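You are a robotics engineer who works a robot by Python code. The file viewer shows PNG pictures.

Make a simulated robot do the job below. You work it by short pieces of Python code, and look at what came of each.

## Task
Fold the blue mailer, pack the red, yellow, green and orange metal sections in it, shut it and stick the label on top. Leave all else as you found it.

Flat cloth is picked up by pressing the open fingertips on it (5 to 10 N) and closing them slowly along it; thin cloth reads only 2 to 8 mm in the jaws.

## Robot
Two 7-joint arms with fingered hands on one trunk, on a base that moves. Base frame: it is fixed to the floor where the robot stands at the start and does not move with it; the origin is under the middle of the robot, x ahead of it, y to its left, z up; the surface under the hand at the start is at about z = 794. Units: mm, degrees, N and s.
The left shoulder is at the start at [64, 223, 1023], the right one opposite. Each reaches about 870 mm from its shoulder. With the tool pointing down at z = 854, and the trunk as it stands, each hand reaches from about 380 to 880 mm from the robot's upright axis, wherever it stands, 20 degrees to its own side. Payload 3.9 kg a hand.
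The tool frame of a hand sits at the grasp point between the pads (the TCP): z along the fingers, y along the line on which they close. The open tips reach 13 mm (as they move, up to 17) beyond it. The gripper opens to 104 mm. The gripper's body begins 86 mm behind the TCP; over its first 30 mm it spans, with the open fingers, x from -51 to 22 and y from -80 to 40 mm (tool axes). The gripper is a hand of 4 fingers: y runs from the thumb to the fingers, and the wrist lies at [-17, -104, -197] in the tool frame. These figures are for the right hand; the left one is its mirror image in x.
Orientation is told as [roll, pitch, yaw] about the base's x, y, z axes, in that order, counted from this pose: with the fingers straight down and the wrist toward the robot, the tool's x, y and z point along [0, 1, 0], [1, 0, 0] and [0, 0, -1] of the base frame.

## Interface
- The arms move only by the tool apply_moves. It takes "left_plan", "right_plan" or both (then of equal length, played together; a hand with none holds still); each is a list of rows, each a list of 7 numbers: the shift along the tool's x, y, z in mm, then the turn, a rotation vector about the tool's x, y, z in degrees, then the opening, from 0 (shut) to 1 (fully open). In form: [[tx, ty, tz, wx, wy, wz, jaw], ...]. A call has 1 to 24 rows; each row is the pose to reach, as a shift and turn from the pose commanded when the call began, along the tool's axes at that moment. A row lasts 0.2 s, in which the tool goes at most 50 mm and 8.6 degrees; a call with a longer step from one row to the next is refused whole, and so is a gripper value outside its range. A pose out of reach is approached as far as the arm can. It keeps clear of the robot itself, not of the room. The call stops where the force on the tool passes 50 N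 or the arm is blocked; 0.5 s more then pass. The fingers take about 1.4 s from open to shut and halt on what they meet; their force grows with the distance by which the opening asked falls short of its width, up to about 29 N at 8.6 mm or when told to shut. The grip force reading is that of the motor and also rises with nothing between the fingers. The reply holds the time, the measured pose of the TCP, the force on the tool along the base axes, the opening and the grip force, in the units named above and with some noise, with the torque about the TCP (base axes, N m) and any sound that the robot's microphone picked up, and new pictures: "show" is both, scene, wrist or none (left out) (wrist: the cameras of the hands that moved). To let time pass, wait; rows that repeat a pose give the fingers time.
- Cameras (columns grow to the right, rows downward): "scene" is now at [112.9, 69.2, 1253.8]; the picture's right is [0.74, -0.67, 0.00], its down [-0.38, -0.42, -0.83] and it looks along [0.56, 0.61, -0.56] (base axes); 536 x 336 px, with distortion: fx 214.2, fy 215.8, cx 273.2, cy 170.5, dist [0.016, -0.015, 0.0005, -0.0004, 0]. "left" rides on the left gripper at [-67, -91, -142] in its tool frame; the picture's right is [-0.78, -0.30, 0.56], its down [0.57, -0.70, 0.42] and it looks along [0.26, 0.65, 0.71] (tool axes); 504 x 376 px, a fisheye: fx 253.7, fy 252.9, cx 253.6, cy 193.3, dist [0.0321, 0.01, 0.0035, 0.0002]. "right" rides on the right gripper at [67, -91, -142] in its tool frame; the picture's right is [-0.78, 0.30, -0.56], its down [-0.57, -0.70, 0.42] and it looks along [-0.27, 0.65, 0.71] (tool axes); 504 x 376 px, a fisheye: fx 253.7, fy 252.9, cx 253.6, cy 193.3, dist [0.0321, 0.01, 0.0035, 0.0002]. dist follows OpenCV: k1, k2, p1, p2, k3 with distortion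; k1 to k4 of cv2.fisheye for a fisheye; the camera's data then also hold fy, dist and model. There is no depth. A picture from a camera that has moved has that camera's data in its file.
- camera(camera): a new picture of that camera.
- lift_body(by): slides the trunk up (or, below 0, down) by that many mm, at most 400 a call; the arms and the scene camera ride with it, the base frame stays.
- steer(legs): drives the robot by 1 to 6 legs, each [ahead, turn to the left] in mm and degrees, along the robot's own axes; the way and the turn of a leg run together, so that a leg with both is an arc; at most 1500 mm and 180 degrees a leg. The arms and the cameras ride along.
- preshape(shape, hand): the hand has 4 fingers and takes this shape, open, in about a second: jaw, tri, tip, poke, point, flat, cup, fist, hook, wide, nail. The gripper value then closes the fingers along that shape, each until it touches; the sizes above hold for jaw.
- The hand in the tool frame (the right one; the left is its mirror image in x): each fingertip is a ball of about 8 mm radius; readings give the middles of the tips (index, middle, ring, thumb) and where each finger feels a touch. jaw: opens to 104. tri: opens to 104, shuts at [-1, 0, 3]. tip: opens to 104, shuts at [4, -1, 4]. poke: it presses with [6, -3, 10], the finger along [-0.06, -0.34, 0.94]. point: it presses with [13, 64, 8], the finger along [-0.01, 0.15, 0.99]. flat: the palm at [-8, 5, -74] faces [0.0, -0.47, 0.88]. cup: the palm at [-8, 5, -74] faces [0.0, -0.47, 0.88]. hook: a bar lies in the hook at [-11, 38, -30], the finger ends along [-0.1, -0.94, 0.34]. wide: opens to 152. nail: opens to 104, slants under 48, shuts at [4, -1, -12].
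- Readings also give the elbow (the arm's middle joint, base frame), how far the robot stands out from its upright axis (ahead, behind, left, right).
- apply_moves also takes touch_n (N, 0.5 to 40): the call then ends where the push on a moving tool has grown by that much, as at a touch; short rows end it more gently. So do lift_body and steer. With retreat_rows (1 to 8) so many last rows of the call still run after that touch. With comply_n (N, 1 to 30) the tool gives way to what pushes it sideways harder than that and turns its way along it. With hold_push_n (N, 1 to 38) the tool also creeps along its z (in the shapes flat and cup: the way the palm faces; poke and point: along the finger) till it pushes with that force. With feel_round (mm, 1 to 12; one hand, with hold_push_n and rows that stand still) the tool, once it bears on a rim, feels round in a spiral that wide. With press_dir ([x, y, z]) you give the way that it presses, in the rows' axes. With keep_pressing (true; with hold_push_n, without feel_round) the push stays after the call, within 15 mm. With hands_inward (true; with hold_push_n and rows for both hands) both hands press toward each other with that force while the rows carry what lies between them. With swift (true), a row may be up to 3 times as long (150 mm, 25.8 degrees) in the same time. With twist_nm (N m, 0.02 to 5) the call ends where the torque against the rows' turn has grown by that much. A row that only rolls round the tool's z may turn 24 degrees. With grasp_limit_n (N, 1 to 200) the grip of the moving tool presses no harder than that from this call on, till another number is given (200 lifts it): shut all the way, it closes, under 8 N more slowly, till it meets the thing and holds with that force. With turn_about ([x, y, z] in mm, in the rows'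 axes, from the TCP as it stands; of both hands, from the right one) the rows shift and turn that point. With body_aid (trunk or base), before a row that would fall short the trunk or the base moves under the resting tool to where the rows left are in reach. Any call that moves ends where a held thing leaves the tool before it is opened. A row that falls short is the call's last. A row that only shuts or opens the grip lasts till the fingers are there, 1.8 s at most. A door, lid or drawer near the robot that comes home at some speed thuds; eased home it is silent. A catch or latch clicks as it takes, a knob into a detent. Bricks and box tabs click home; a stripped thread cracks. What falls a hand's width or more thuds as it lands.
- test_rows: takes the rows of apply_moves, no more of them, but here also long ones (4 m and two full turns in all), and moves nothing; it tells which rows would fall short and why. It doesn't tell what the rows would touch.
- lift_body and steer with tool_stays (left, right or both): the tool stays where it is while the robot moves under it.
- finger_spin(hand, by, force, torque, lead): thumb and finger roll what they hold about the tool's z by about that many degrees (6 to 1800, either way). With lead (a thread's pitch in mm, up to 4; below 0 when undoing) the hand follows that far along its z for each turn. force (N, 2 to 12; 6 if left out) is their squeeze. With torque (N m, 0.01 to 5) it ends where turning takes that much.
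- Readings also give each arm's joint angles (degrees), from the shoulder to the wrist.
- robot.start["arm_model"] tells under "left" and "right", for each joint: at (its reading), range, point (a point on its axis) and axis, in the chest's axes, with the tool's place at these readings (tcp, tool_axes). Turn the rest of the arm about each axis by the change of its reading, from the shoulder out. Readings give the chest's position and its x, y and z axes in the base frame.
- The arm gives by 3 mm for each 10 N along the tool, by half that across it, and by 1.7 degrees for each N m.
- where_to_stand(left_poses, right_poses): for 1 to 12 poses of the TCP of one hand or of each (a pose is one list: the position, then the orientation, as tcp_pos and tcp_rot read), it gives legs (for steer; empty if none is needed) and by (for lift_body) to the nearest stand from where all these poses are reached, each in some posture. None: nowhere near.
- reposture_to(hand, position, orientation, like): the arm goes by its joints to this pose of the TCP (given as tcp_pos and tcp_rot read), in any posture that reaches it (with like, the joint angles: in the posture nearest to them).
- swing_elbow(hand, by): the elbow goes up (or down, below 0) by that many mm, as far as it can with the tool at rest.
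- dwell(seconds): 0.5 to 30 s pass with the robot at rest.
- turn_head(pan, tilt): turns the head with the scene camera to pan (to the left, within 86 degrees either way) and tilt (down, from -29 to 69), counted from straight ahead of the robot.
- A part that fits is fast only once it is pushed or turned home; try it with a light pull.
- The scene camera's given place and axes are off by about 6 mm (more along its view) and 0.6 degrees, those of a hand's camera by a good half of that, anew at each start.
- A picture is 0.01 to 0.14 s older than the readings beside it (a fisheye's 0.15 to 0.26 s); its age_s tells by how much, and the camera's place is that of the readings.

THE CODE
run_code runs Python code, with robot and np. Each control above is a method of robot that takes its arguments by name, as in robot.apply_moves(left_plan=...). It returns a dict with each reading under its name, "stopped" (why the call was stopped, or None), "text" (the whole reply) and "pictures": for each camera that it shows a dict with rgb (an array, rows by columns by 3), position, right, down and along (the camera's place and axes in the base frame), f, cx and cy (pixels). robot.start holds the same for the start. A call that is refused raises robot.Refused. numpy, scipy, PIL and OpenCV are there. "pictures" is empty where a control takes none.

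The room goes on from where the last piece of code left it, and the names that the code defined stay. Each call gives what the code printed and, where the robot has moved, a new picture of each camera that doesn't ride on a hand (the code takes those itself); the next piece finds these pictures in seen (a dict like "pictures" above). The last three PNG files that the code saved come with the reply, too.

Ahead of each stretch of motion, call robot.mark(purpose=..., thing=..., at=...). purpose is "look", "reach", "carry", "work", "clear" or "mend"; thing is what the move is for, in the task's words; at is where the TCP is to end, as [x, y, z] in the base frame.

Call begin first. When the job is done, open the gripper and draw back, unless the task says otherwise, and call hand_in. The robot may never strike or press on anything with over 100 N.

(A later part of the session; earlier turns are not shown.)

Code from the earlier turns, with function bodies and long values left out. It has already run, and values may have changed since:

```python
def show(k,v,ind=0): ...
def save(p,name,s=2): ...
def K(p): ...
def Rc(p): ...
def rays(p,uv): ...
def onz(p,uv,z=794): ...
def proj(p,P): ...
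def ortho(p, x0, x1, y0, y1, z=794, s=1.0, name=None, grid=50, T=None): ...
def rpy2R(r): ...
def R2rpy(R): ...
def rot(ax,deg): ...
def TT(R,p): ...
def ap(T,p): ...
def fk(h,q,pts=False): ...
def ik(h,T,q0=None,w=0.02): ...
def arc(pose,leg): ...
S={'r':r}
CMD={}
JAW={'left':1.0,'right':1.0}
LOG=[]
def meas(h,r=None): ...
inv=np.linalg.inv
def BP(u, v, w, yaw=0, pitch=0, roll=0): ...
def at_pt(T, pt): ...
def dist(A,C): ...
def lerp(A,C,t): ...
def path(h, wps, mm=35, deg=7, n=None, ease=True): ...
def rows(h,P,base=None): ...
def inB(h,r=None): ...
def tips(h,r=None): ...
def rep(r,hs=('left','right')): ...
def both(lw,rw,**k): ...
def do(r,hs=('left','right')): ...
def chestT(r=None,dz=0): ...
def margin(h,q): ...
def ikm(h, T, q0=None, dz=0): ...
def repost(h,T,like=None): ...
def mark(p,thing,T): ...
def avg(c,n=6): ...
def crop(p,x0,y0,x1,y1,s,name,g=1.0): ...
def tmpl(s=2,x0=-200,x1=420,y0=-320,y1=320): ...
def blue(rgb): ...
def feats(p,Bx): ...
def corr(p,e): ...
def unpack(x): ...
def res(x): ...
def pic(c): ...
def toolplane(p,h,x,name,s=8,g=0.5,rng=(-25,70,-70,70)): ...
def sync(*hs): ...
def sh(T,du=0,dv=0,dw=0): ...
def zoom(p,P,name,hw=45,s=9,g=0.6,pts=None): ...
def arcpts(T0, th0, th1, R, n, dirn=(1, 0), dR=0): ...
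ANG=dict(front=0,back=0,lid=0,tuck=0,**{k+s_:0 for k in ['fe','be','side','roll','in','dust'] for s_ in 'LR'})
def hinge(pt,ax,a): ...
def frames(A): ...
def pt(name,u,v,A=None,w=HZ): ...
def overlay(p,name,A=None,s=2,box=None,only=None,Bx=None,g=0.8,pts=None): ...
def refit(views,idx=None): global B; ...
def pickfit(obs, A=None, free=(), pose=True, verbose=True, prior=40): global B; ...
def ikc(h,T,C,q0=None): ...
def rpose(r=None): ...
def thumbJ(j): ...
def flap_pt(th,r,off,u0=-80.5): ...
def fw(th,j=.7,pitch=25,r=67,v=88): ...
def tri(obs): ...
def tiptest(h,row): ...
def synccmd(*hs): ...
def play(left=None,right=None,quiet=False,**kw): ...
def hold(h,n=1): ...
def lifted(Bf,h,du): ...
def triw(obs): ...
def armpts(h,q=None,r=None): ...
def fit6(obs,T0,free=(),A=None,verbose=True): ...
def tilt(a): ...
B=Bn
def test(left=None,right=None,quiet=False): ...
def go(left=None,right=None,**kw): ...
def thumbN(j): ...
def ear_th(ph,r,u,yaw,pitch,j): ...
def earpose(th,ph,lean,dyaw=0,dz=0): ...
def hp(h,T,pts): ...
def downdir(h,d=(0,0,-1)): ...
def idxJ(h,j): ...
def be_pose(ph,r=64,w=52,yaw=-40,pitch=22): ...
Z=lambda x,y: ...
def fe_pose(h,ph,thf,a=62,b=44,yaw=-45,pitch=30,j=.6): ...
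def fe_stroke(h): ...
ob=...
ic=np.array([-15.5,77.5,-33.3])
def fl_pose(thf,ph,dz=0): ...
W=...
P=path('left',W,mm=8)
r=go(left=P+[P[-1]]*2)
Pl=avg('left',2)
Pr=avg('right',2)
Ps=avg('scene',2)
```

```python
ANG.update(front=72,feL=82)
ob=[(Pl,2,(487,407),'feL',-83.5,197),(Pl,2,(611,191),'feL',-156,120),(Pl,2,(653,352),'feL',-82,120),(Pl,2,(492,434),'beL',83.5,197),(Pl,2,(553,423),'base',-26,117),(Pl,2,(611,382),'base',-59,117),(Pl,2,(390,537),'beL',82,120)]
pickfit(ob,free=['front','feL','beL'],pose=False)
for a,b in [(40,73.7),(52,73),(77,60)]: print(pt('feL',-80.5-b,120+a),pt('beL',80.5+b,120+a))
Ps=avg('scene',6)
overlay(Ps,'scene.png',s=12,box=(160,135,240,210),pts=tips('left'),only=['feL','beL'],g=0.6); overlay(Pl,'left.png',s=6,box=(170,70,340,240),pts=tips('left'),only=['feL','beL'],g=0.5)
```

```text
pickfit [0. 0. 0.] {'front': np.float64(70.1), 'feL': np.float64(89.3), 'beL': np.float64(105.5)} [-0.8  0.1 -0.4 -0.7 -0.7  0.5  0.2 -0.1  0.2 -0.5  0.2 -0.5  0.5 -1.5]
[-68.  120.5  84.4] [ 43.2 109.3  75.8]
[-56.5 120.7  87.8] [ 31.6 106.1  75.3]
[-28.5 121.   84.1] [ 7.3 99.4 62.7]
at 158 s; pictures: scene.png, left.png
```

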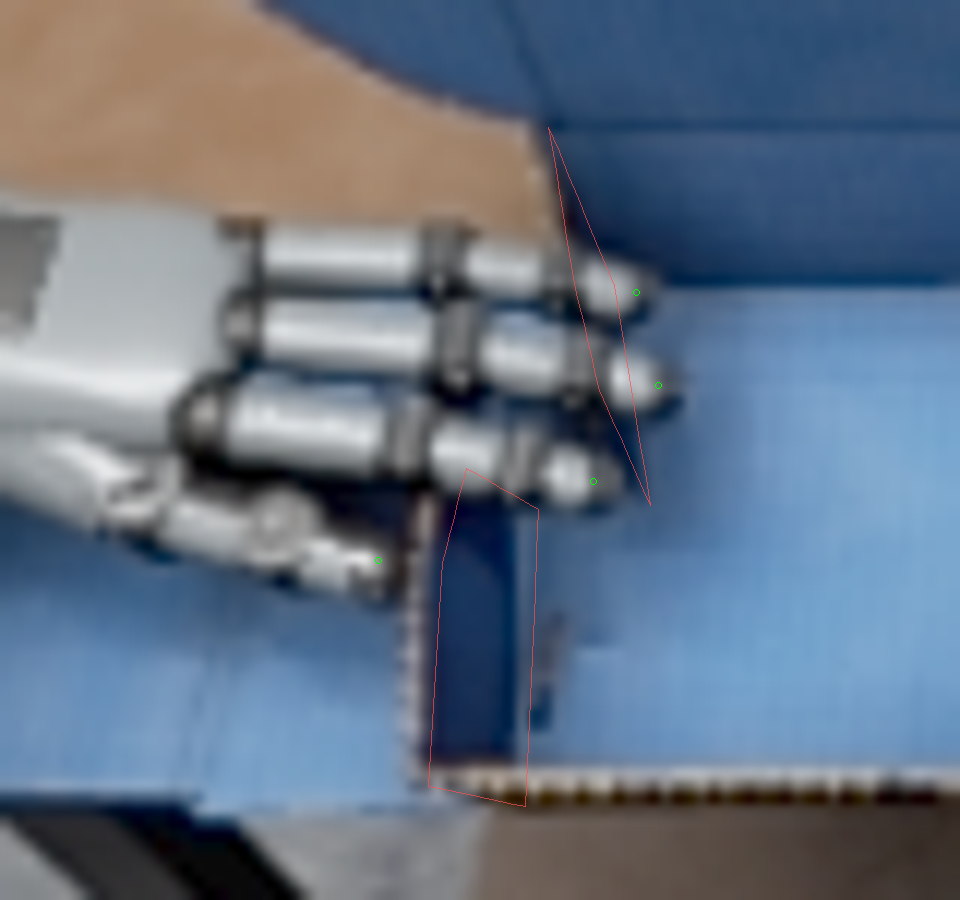

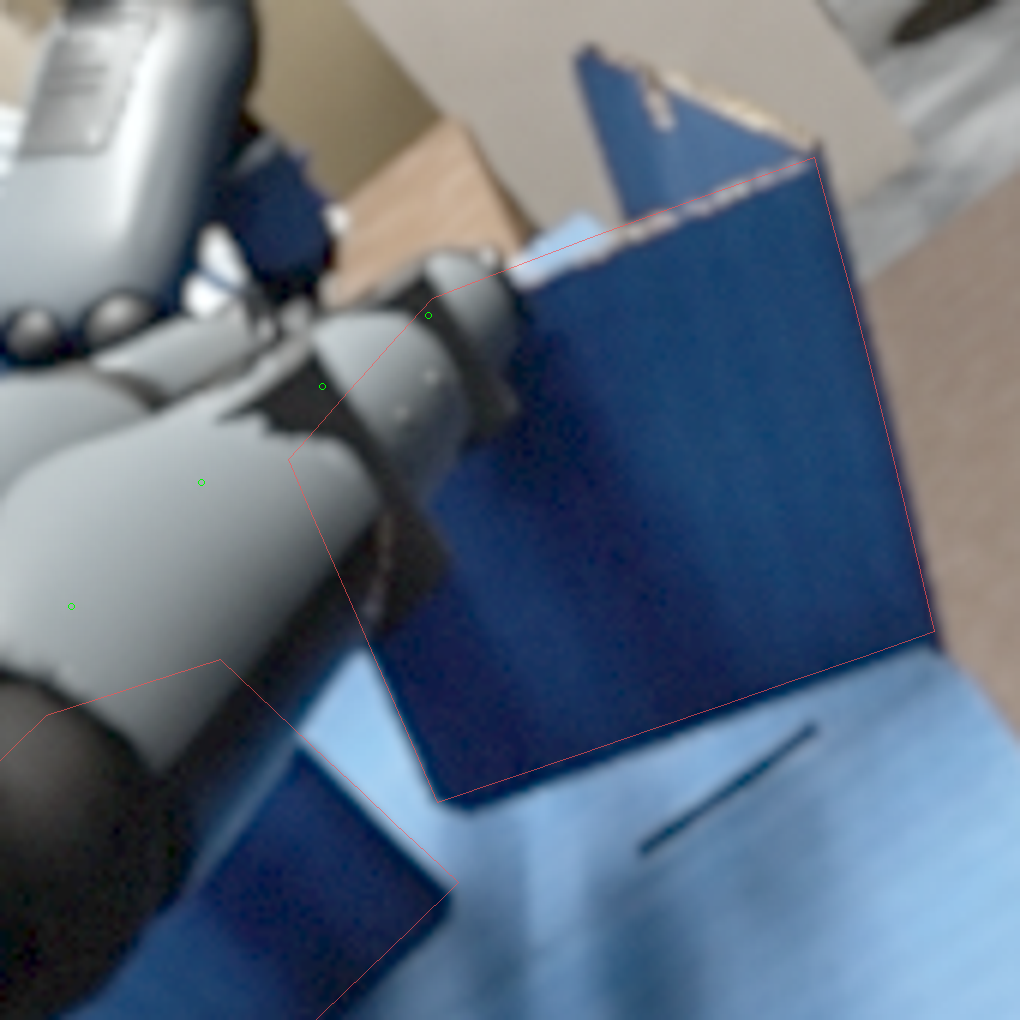

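```python
mid=np.array([11,85,-30.])
c=ap(CMD['left'],mid); Rn=B[:3,:3]@rot('y',-4)@B[:3,:3].T@CMD['left'][:3,:3]
T=sh(at_pt(TT(Rn,c),mid),3,-4,-1)
print(hp('right',T,[ic,[38,79,-32]]))
mark('work','blue mailer ears',T)
r=go(left=path('left',[T],n=3)+[(T,1.0)]*5,hold_push_n=12,press_dir=downdir('left'),keep_pressing=True); rep(r,('right',)); print(tips('left'))
Pl=avg('left',2); Ps=avg('scene',3); ANG.update(front=86,feL=92)
overlay(Ps,'scene.png',s=12,box=(160,135,240,210),pts=tips('left'),only=['feL','beL'],g=0.6); overlay(Pl,'left.png',s=6,box=(170,70,340,240),pts=tips('left'),only=['feL','beL'],g=0.5)
```

```text
[[-27.9 107.   81. ]
 [ 25.5 105.1  84.1]]
t 160.0 stopped: None
  > left_mean force: [2.9, 1.68, 6.04]
  > left_still pressing with: 12
  > left_touch: [[-17.1, 65.2, -46.0], -, [37.6, 76.4, -36.3], [-40.8, 63.5, -44.1]]
  > right_mean force: [-0.25, 0.28, 12.77]
  > right_still pressing with: 13
  > right_touch: [[3.6, -1.2, -9.5], [-12.5, -1.8, -31.0], -, [2.7, -5.5, -15.3]]
  > left joints allow a turn about the tool's z of: [120.0, -150.0]
  left B [ -6.6 166.7   9.3] [  4.1 -22.5 -91.5] F [3.2 0.4 6.8] M [-35.  34.   7.] w 96.1 gf 0.0 err [5.  0.6] q [  5  35   1  91  94 -90 -87]
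t 160.0 stopped: None
  > left_mean force: [2.9, 1.68, 6.04]
  > left_still pressing with: 12
  > left_touch: [[-17.1, 65.2, -46.0], -, [37.6, 76.4, -36.3], [-40.8, 63.5, -44.1]]
  > right_mean force: [-0.25, 0.28, 12.77]
  > right_still pressing with: 13
  > right_touch: [[3.6, -1.2, -9.5], [-12.5, -1.8, -31.0], -, [2.7, -5.5, -15.3]]
  > left joints allow a turn about the tool's z of: [120.0, -150.0]
  right B [ 35.9 -91.1  37.1] [-27.9   2.1  49. ] F [ 0.4  0.4 12.5] M [15. 10.  8.] w 6.0 gf 28.8 err [6.5 0.5] q [ 14  16 -51 107  -9 -70   2]
[[-25.4  88.5  65.1]
 [  1.   76.3  67.5]
 [ 29.3  86.6  71.1]
 [-52.  132.9  72. ]]
at 160 s; pictures: scene, scene.png, left.png
```

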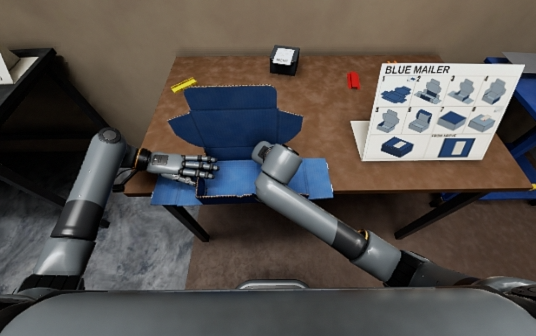

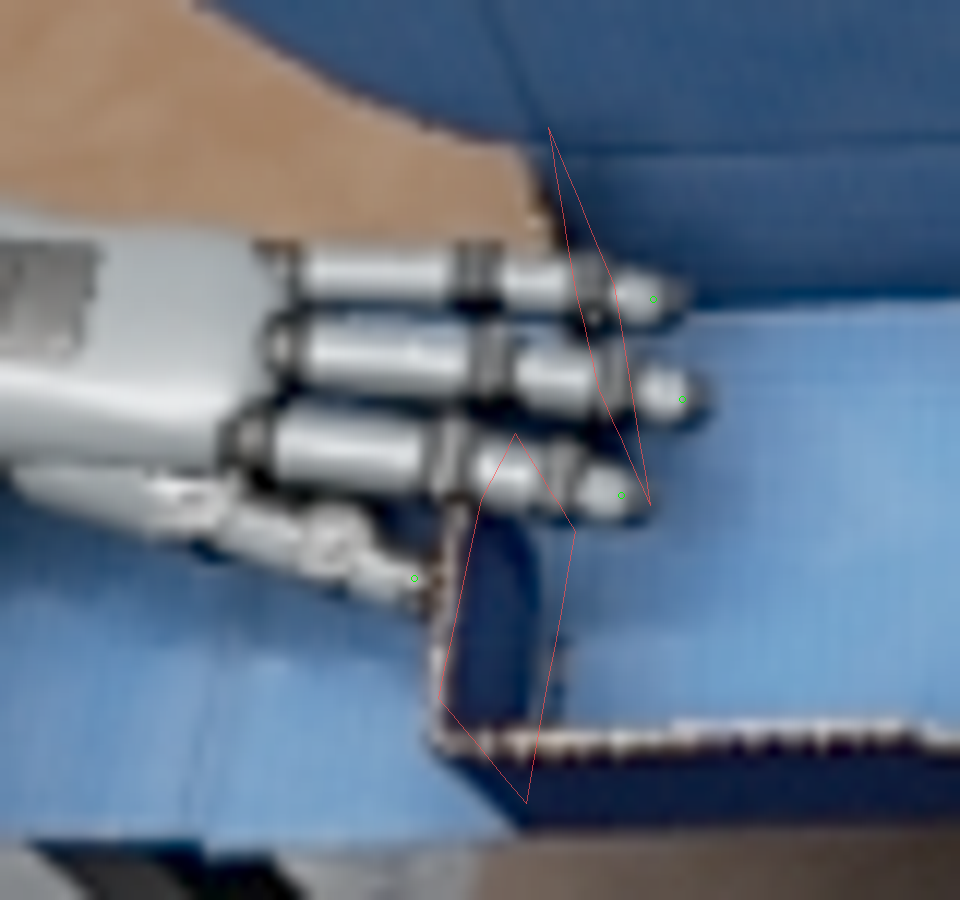

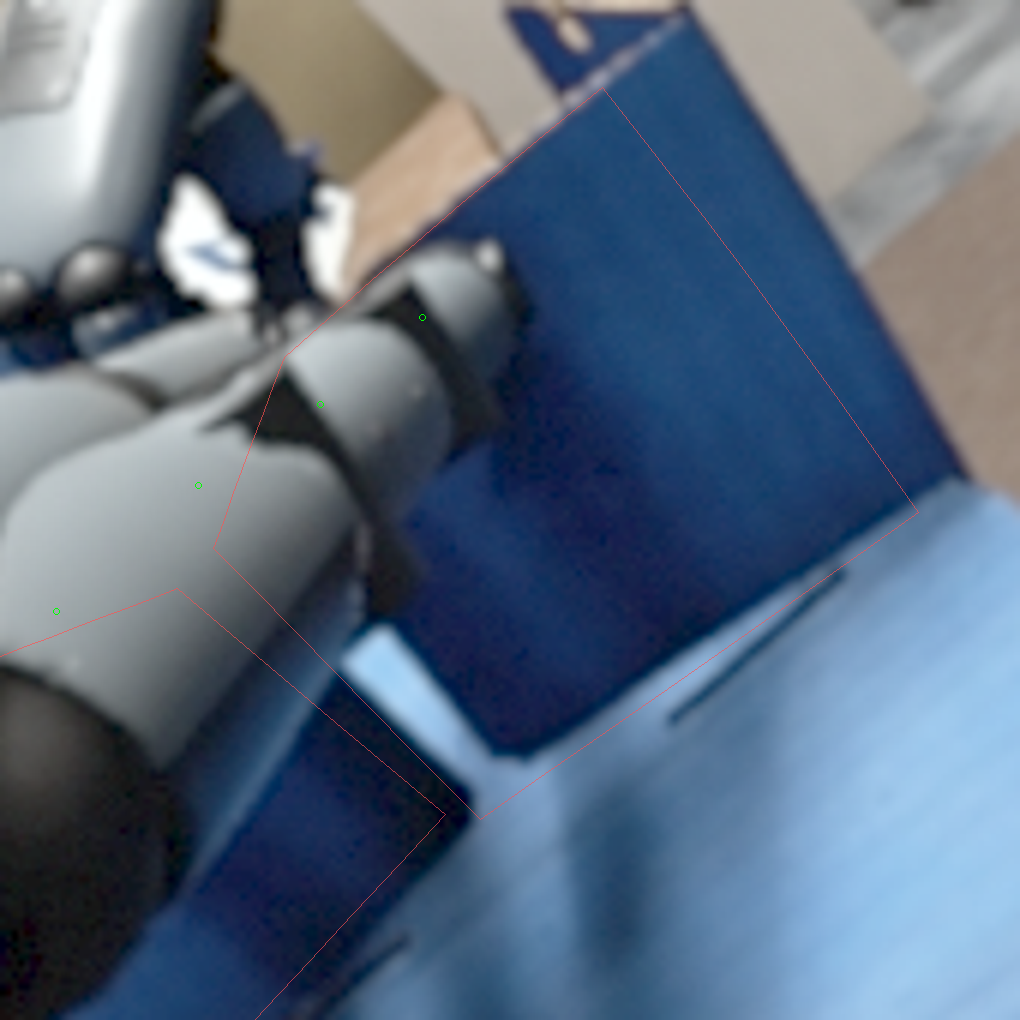

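```python
ANG.update(front=80,feL=88)
ob=[(Pl,6,(515+1020,755+420),'feL',-83.5,197),(Pl,6,(690+1020,12+420),'feL',-156,120),(Pl,6,(962+1020,472+420),'feL',-82,120),(Pl,6,(476+1020,808+420),'beL',83.5,197),(Pl,6,(672+1020,720+420),'base',-26,117),(Pl,6,(843+1020,573+420),'base',-59,117),(Pl,6,(408+1020,940+420),'base',26,117)]
Pr=avg('right',2); save(Pr,'right.png',2)
Ps2=Ps; 
ob+=[(Ps,1,(330.3,198.5),'inR',-75,-282)]
pickfit(ob[:-1],free=['front','feL','beL'])
tc=np.array([-39.5,47,-42.5])  # underside of the thumb's last link
def th_pose(thf,ph,dz=0,roll=6):
    P=pt('feL',-80.5-73.8,120+37,dict(ANG,front=thf,feL=ph))+[0,0,dz]
    T=BP(*P,-90,22); T[:3,:3]=B[:3,:3]@rot('y',roll)@B[:3,:3].T@T[:3,:3]
    return at_pt(T,tc)
for T in (th_pose(70,78),th_pose(89,93)): print(hp('right',T,[tc,[38,68,-43.3],[-15,50,-56],[11,55,-52]]))
overlay(Pr,'right.png')
```

```text
pickfit [-1.4  1.4  3.5] {'front': np.float64(81.9), 'feL': np.float64(92.7), 'beL': np.float64(102.2)} [-2.4  0.3 -1.7 -0.8  0.1 -0.1  1.8 -1.3  0.2  0.6  0.5  0.   1.3  0.7]
[[-71.7 127.7  83.2]
 [  6.2 108.5  83.7]
 [-45.9 130.   94.2]
 [-20.3 123.8  89.7]]
[[-44.8 118.1  75.9]
 [ 33.1  98.9  76.4]
 [-19.1 120.3  86.9]
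 [  6.6 114.2  82.4]]
at 160 s; pictures: right.png
```

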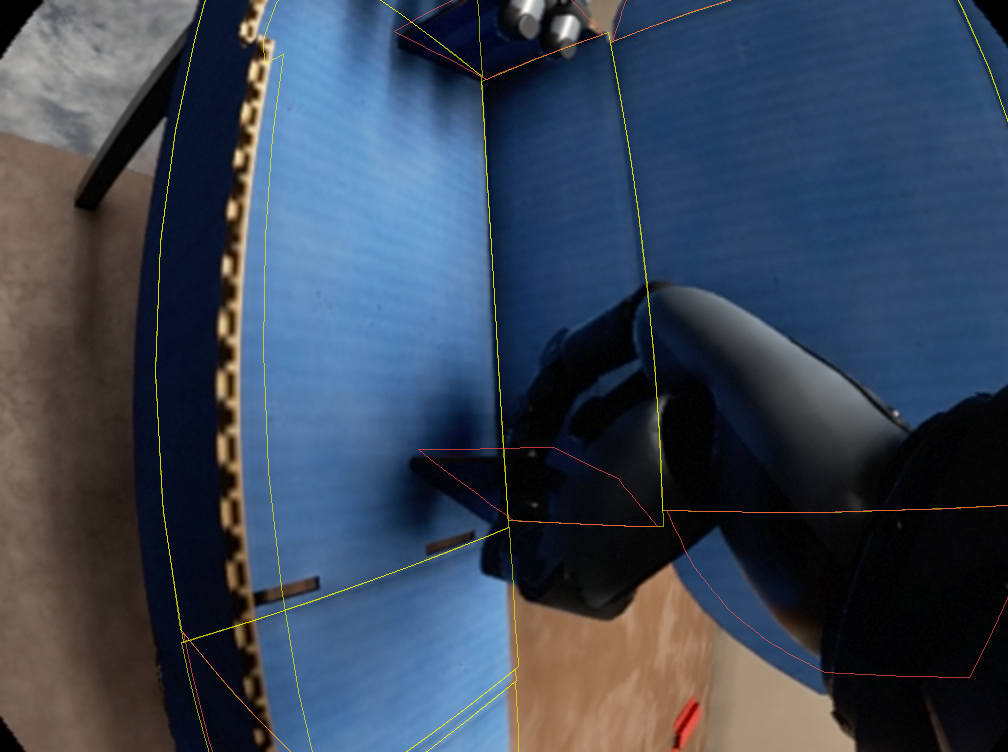

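```python
pickfit(ob[:-1]+[(Pr,2,(318,583),'base',-26,-117),(Pr,2,(427,550),'base',26,-117),(Pr,2,(474,538),'base',59,-117),(Pr,2,(268,40),'front',-157,-10.5)],free=['front','feL','beL'])
W=[sh(CMD['left'],-3,5,22),th_pose(68,76,12)]
mark('mend','blue mailer ears',th_pose(89,93))
r=go(left=path('left',W,mm=10)); rep(r,('right',)); print(tips('left'))
Pl=avg('left',2); Ps=avg('scene',3); ANG.update(front=68,feL=76)
overlay(Ps,'scene.png',s=12,box=(160,135,240,210),pts=tips('left'),only=['feL','beL'],g=0.6); overlay(Pl,'left.png',s=6,box=(170,70,340,240),pts=tips('left'),only=['feL','beL'],g=0.5)
```

```text
pickfit [-3.3 -2.  -1.7] {'front': np.float64(82.1), 'feL': np.float64(92.2), 'beL': np.float64(99.8)} [-2.6  0.3 -2.2 -0.2 -0.   0.4  2.4 -1.2 -0.4  0.2  0.2  0.2  0.9 -0.8 -0.2 -0.7 -1.3  0.1 -0.1 -1.9 -0.6  0.6]
t 161.8 stopped: None
  > right_still pressing with: 13
  > right_touch: [[2.5, -0.6, -10.1], [-11.8, -2.3, -31.9], -, [1.9, -5.4, -14.8]]
  > left joints allow a turn about the tool's z of: [130.0, -170.0]
  left B [-41.6 155.8  34.5] [ -6.1 -21.8 -87.8] F [-0.  -0.6 -0.3] M [0. 1. 3.] w 96.1 gf 0.1 err [0.8 0.4] q [ -1  37   2 102  96 -92 -73]
t 161.8 stopped: None
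  > right_still pressing with: 13
  > right_touch: [[2.5, -0.6, -10.1], [-11.8, -2.3, -31.9], -, [1.9, -5.4, -14.8]]
  > left joints allow a turn about the tool's z of: [130.0, -170.0]
  right B [ 37.6 -91.5  37.2] [-28.    2.1  47.2] F [-0.6  1.4 12. ] M [9. 7. 6.] w 6.0 gf 29.4 err [6.6 0.5] q [ 14  16 -51 107  -9 -70   2]
[[-53.3  76.8  93.4]
 [-25.   64.7  89.7]
 [  3.6  74.9  88.7]
 [-77.8 121.4 102.9]]
at 162 s; pictures: scene, scene.png, left.png
```

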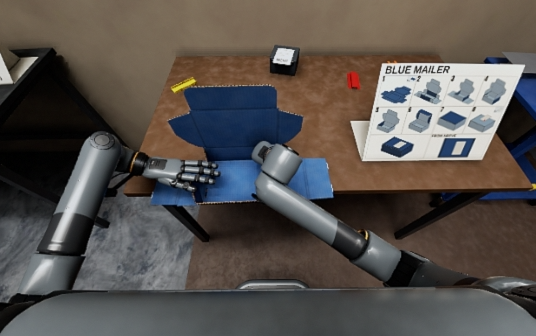

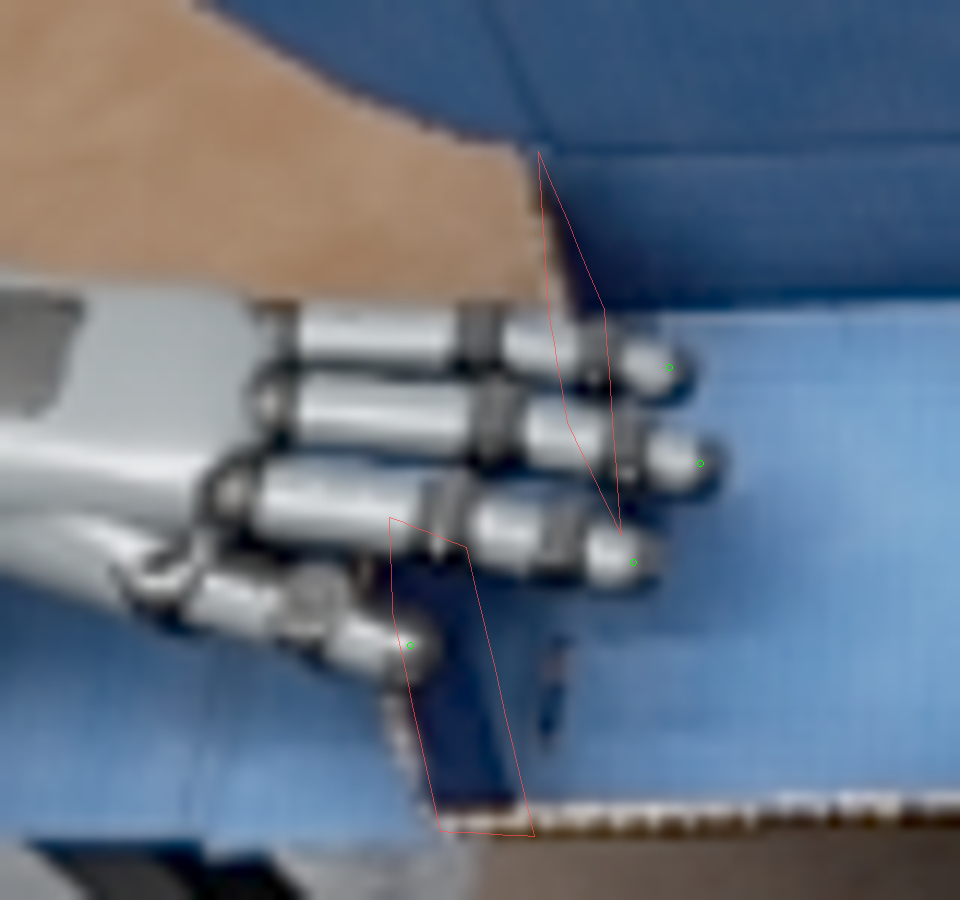

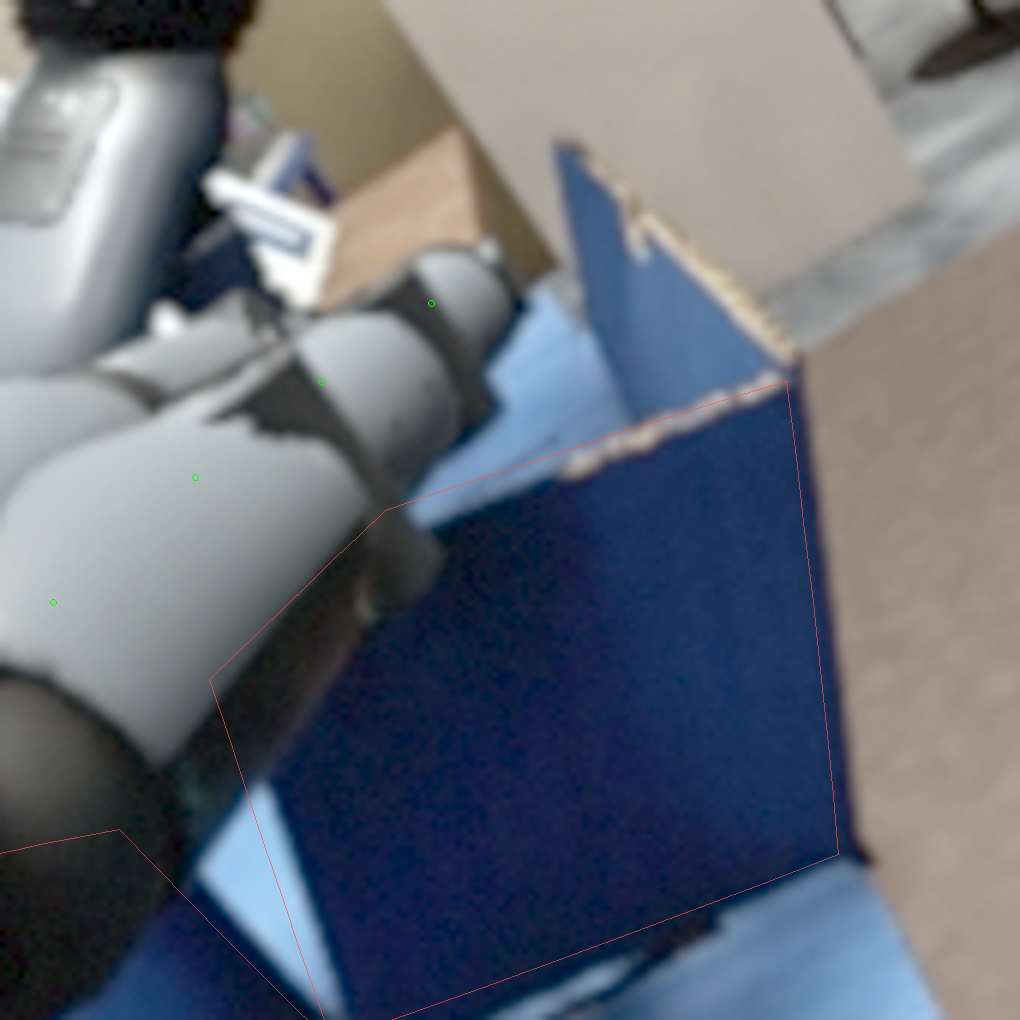

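```python
W=[th_pose(68,74,-3)]+[th_pose(t,np.interp(t,[68,90],[74,90]),np.interp(t,[68,90],[-4,-2])) for t in range(70,91,4)]
P=path('left',W,mm=5); r=go(left=P+[P[-1]]); 
r=play(left=hold('left',5),hold_push_n=14,press_dir=downdir('left'),keep_pressing=True); rep(r,('right',)); print(tips('left'))
Pl=avg('left',2); Ps=avg('scene',3); ANG.update(front=89,feL=90)
overlay(Ps,'scene.png',s=12,box=(160,135,240,210),pts=tips('left'),only=['feL','beL'],g=0.6); overlay(Pl,'left.png',s=6,box=(170,70,340,240),pts=tips('left'),only=['feL','beL'],g=0.5)
```

```text
t 164.9 stopped: None
  > left_touch: [-, -, -, [-36.6, 44.1, -44.5]]
  > right_still pressing with: 13
  > right_touch: [[3.0, -0.9, -9.9], [-11.6, -2.1, -30.4], -, [3.3, -5.6, -15.3]]
  > left joints allow a turn about the tool's z of: [120.0, -180.0]
  left B [-11.  147.4  11.8] [ -6.6 -21.9 -87.8] F [-0.1 -0.2  1.4] M [-5.  2.  2.] w 96.1 gf 0.1 err [1.1 0.3] q [  6  35  -1  92  94 -92 -76]
t 166.4 stopped: None
  > left_mean force: [0.5, 0.37, 9.84]
  > left_still pressing with: 14
  > left_touch: [-, -, [38.3, 61.7, -48.0], [-38.8, 44.1, -46.7]]
  > right_mean force: [0.36, 0.87, 12.06]
  > right_still pressing with: 13
  > right_touch: [[2.9, -1.1, -10.0], [-11.6, -2.1, -31.2], -, [3.0, -4.7, -15.7]]
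  > left joints allow a turn about the tool's z of: [120.0, -180.0]
  left B [ -8.7 146.3   9.9] [ -7.1 -22.5 -87.4] F [ 1.7 -0.8 13. ] M [-24.  39.   4.] w 96.1 gf 0.0 err [6.9 0.9] q [  7  34  -2  90  94 -92 -76]
t 166.4 stopped: None
  > left_mean force: [0.5, 0.37, 9.84]
  > left_still pressing with: 14
  > left_touch: [-, -, [38.3, 61.7, -48.0], [-38.8, 44.1, -46.7]]
  > right_mean force: [0.36, 0.87, 12.06]
  > right_still pressing with: 13
  > right_touch: [[2.9, -1.1, -10.0], [-11.6, -2.1, -31.2], -, [3.0, -4.7, -15.7]]
  > left joints allow a turn about the tool's z of: [120.0, -180.0]
  right B [ 37.3 -93.1  38. ] [-28.    2.   47.3] F [ 2.  -0.8 12.7] M [7. 7. 9.] w 6.0 gf 28.8 err [6.8 0.6] q [ 14  16 -51 107  -9 -70   2]
[[-19.5  68.   69.9]
 [  8.8  55.9  66. ]
 [ 37.4  66.1  64.4]
 [-43.5 113.1  79.3]]
at 166 s; pictures: scene, scene.png, left.png
```

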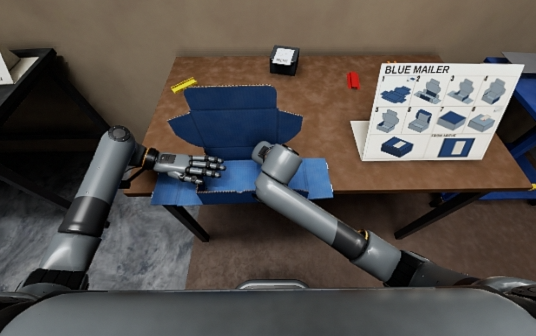

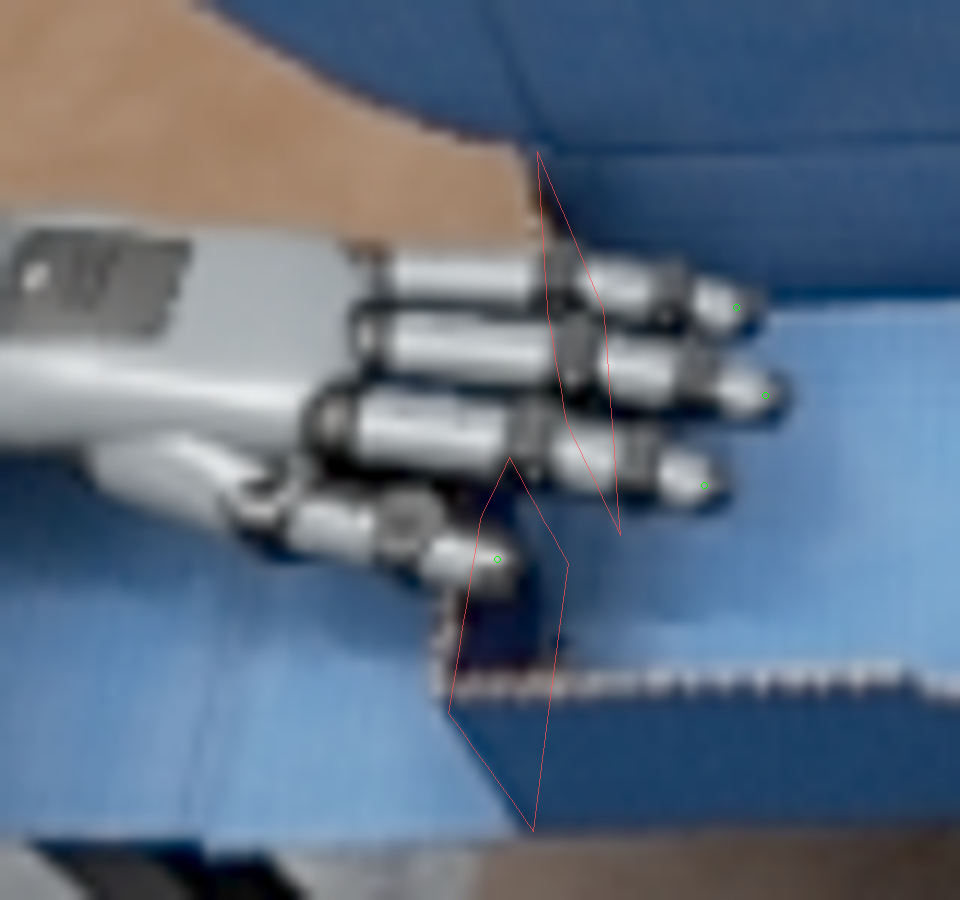

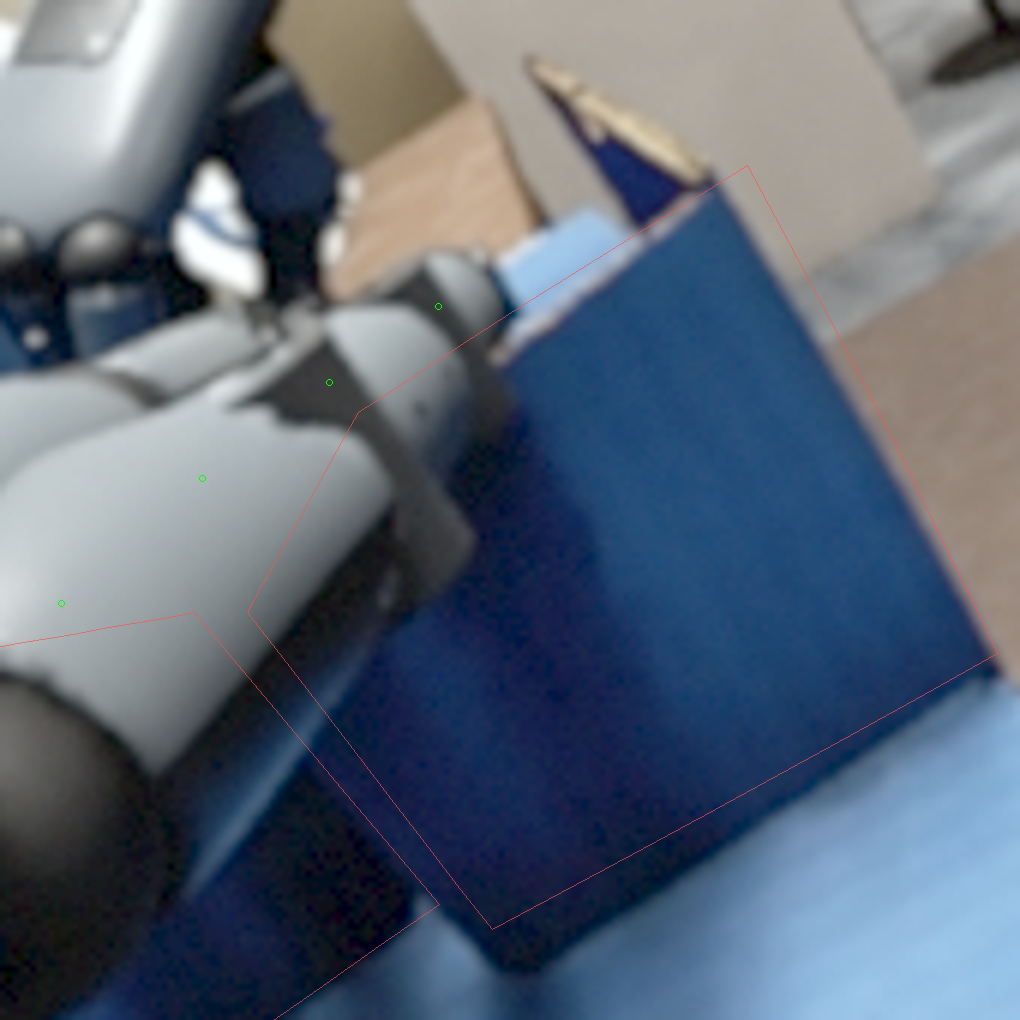

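```python
r=play(left=hold('left',4),hold_push_n=23,press_dir=downdir('left'),keep_pressing=True)
synccmd('right')
pc2=np.array([3.5,-3,-12.]); M=meas('right'); p0=ap(inv(B)@M,pc2); print(p0)
a0=np.hypot(p0[0]-80.5,p0[1]+120); ph0=90+np.degrees(np.arctan2(p0[1]+120,80.5-p0[0])); print(a0,ph0)
def swing(ph,dw=1):
    t=np.radians(ph-90); R=(inv(B)@M)[:3,:3]
    return at_pt(B@TT(rot('z',(ph0-ph)*0.9+1e-9)@R,[80.5-a0*np.cos(t),-120+a0*np.sin(t),p0[2]+dw]),pc2)
W=[swing(p) for p in np.linspace(ph0,93,5)]
mark('work','blue mailer back ear',W[-1])
P=path('right',W,mm=6,deg=5); r=go(right=P+[P[-1],(W[-1],0.15),(W[-1],0.3)]); rep(r,('left',))
Pr=avg('right',2); ANG.update(beR=93,back=90,front=91); overlay(Pr,'right.png',g=0.6)
```

```text
t 167.7 stopped: None
  > left_mean force: [1.02, -0.93, 20.74]
  > left_still pressing with: 23
  > left_touch: [-, -, [37.7, 60.5, -46.7], [-36.8, 43.4, -46.4]]
  > right_mean force: [1.87, 0.46, 12.83]
  > right_still pressing with: 13
  > right_touch: [[3.4, -0.5, -9.7], [-12.3, -1.7, -31.3], -, [2.5, -4.9, -15.1]]
  > left joints allow a turn about the tool's z of: [120.0, -180.0]
  left B [ -8.6 146.3  10.8] [ -6.5 -23.1 -87.9] F [ 1.8 -2.  23.8] M [-49.  30.  -5.] w 96.1 gf 0.1 err [12.7  1.3] q [  7  34  -1  90  95 -92 -77]
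[ 28.8 -89.6  47. ]
59.996356738845776 120.41561979848106
t 172.3 stopped: None
  > left_mean force: [-0.3, -0.76, 23.31]
  > left_still pressing with: 23
  > left_touch: [-, -, [37.7, 58.1, -51.8], [-37.5, 43.9, -48.0]]
  > right_mean force: [-0.24, -0.33, 0.33]
  > right joints allow a turn about the tool's z of: [70.0, -240.0]
  right B [  29.7 -115.8   39.4] [-28.2   1.6  71.7] F [-0.3 -0.1 -0.4] M [-1. -2.  1.] w 32.0 gf 0.1 err [1.2 0.4] q [ 14  32 -50 116  16 -57 -20]
t 172.3 stopped: None
  > left_mean force: [-0.3, -0.76, 23.31]
  > left_still pressing with: 23
  > left_touch: [-, -, [37.7, 58.1, -51.8], [-37.5, 43.9, -48.0]]
  > right_mean force: [-0.24, -0.33, 0.33]
  > right joints allow a turn about the tool's z of: [70.0, -240.0]
  left B [ -8.7 145.8   8.3] [ -6.3 -23.1 -87.9] F [-0.  -0.3 20.6] M [-49.  58.   5.] w 96.1 gf 0.1 err [10.3  1.3] q [  7  34  -1  90  95 -92 -78]
at 173 s; pictures: scene, right.png
```

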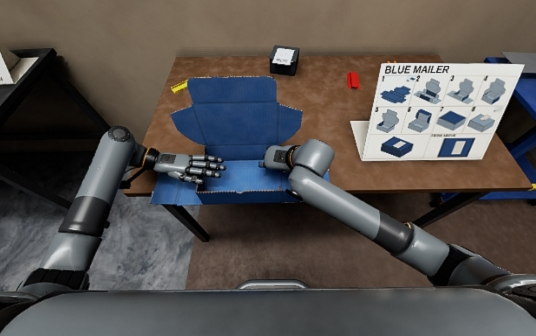

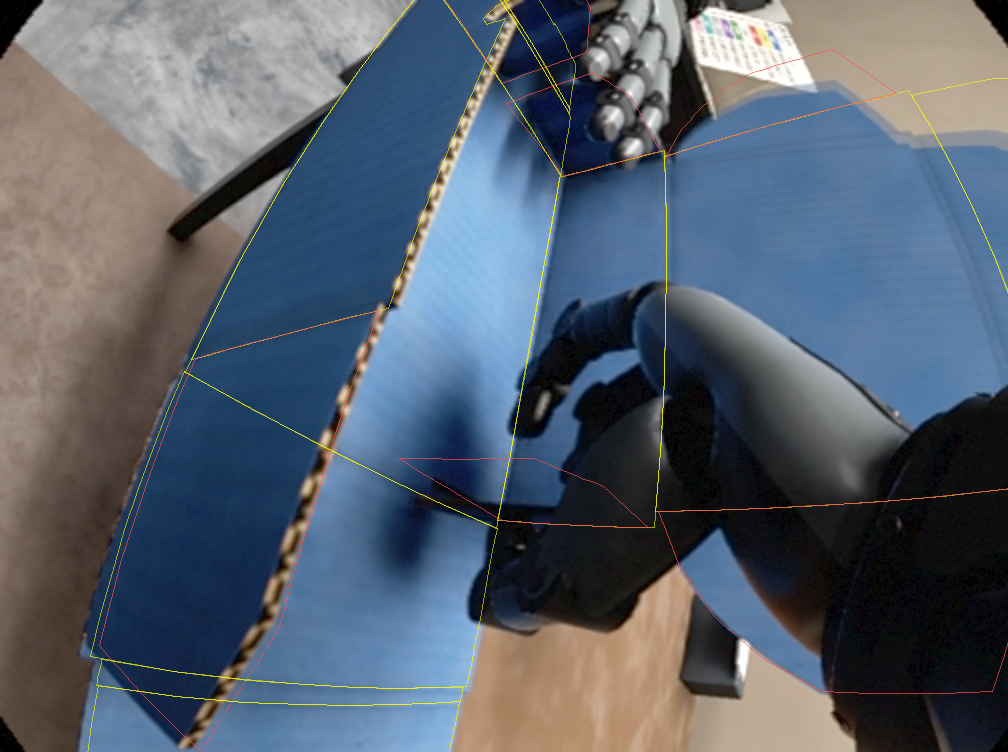

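```python
def turn_pt(T,ptool,axB,deg):
    c=ap(T,ptool); return at_pt(TT(B[:3,:3]@rot(axB,deg)@B[:3,:3].T@T[:3,:3],c),ptool)
def cop(h):
    r=S['r']; F_=B[:3,:3].T@np.array(r.get(h+'_mean force',r[h+'_ft_force'])); M_=B[:3,:3].T@np.array(r[h+'_moment'])*1000; p=inB(h)[0]
    return p[:2]+np.array([-M_[1]+F_[0]*(75-p[2]),M_[0]+F_[1]*(75-p[2])])/F_[2]
synccmd('left')
mark('work','blue mailer back ear',sh(CMD['right'],0,9,0))
r=go(right=path('right',[sh(CMD['right'],0,10,0)],n=2),quiet=True)
T=sh(turn_pt(CMD['left'],[-38,44,-47],'y',5.5),0,0,2)
r=go(left=path('left',[T],n=4)+[(T,1.0)]*3,hold_push_n=23,press_dir=downdir('left'),keep_pressing=True); rep(r,('right',)); print(cop('left'),tips('left'),tips('right'))
Pr=avg('right',2); ANG.update(beR=93,back=90,front=91,lid=0); overlay(Pr,'right.png',g=0.6)
```

```text
t 176.1 stopped: None
  > left_mean force: [-1.99, -0.82, 22.43]
  > left_still pressing with: 23
  > left_touch: [-, -, [37.8, 50.1, -58.0], [-37.0, 43.2, -47.6]]
  > right_mean force: [-0.03, -0.29, -0.02]
  > left joints allow a turn about the tool's z of: [120.0, -170.0]
  left B [-13.2 146.2   8.5] [-11.  -22.9 -86.2] F [-1.9 -0.2 22.9] M [-54. -67.  -5.] w 96.1 gf 0.0 err [12.   1.9] q [  8  34  -2  88  96 -94 -75]
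t 176.1 stopped: None
  > left_mean force: [-1.99, -0.82, 22.43]
  > left_still pressing with: 23
  > left_touch: [-, -, [37.8, 50.1, -58.0], [-37.0, 43.2, -47.6]]
  > right_mean force: [-0.03, -0.29, -0.02]
  > left joints allow a turn about the tool's z of: [120.0, -170.0]
  right B [  28.9 -107.9   38.9] [-28.2   1.6  71.8] F [-0.1 -0.5  0.3] M [-1.  0.  1.] w 32.0 gf 0.1 err [1.2 0.4] q [ 15  30 -50 116  15 -58 -20]
[ 10.3 122. ] [[-20.5  68.6  69.9]
 [  7.4  56.3  64.3]
 [ 34.8  65.8  60.6]
 [-43.5 113.4  80.1]] [[  23.4  -82.2   44.5]
 [  16.4 -106.9   83.9]
 [  27.8 -113.3  100.7]
 [  14.2 -129.2   50.3]]
at 176 s; pictures: scene, right.png
```

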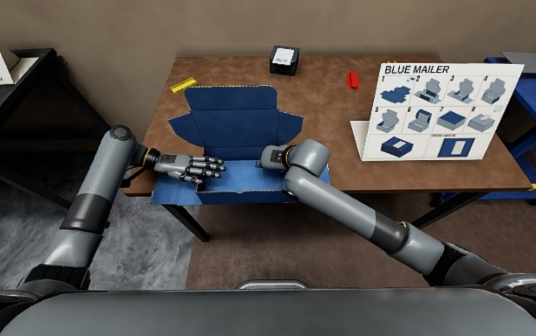

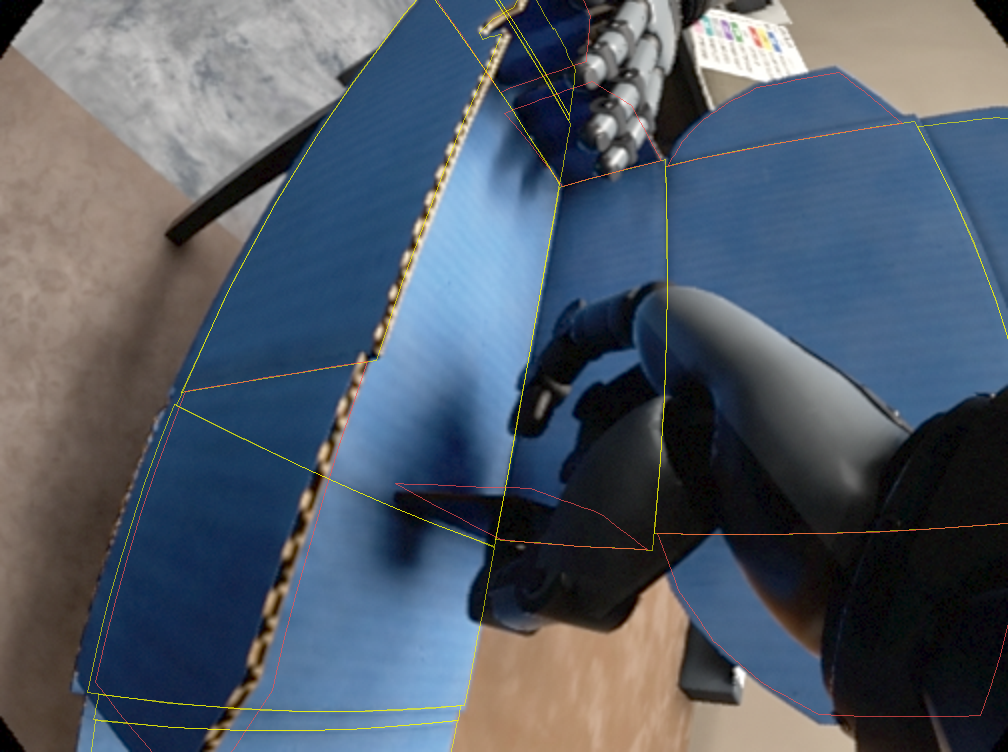

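```python
T1=at_pt(BP(-125,-190,115,48,28),thumbJ(1.0))
mark('reach','blue mailer front ear',T1)
r=go(right=path('right',[sh(CMD['right'],-8,-3,20),(sh(CMD['right'],-25,-8,62),0.6),(T1,1.0)],mm=25))
r=do(robot.preshape(shape='jaw',hand='right')); JAW['right']=1.0; synccmd('right'); print(cop('left'))
Pr=avg('right',3); Ps=avg('scene',2); overlay(Pr,'right.png',g=0.7); overlay(Ps,'scene.png',s=5,box=(100,50,370,240))
```

```text
t 179.1 stopped: None
  > left_still pressing with: 23
  > left_touch: [-, -, [36.9, 49.9, -57.3], [-38.2, 42.5, -48.5]]
  > right joints allow a turn about the tool's z of: [20.0, -30.0]
  right B [ -90.3 -150.6  144.8] [  0.2 -28.1  47.7] F [ 0.6 -0.4  1.2] M [-4.  1. -3.] w 95.1 gf 0.0 err [1.1 0.3] q [ -5  72 -45 144  -3 -20  46]
t 180.3 stopped: None
  > left_still pressing with: 23
  > left_touch: [-, -, [37.9, 48.6, -57.1], [-36.8, 42.9, -46.6]]
  left B [-13.5 146.3   8.6] [-10.4 -23.  -86.7] F [-0.3 -0.2 24.1] M [-51. -80. -13.] w 96.1 gf 0.0 err [12.   2.4] q [  8  34  -2  88  96 -93 -75]
  right B [ -90.4 -150.2  144.6] [  0.1 -28.2  47.8] F [ 0.5 -0.6 -0.6] M [ 1. -3.  0.] w 91.1 gf 0.0 err [1.1 0.3] q [ -5  72 -45 144  -3 -20  46]
[ 18.8 124.4]
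at 185 s; pictures: scene, right.png, scene.png
```

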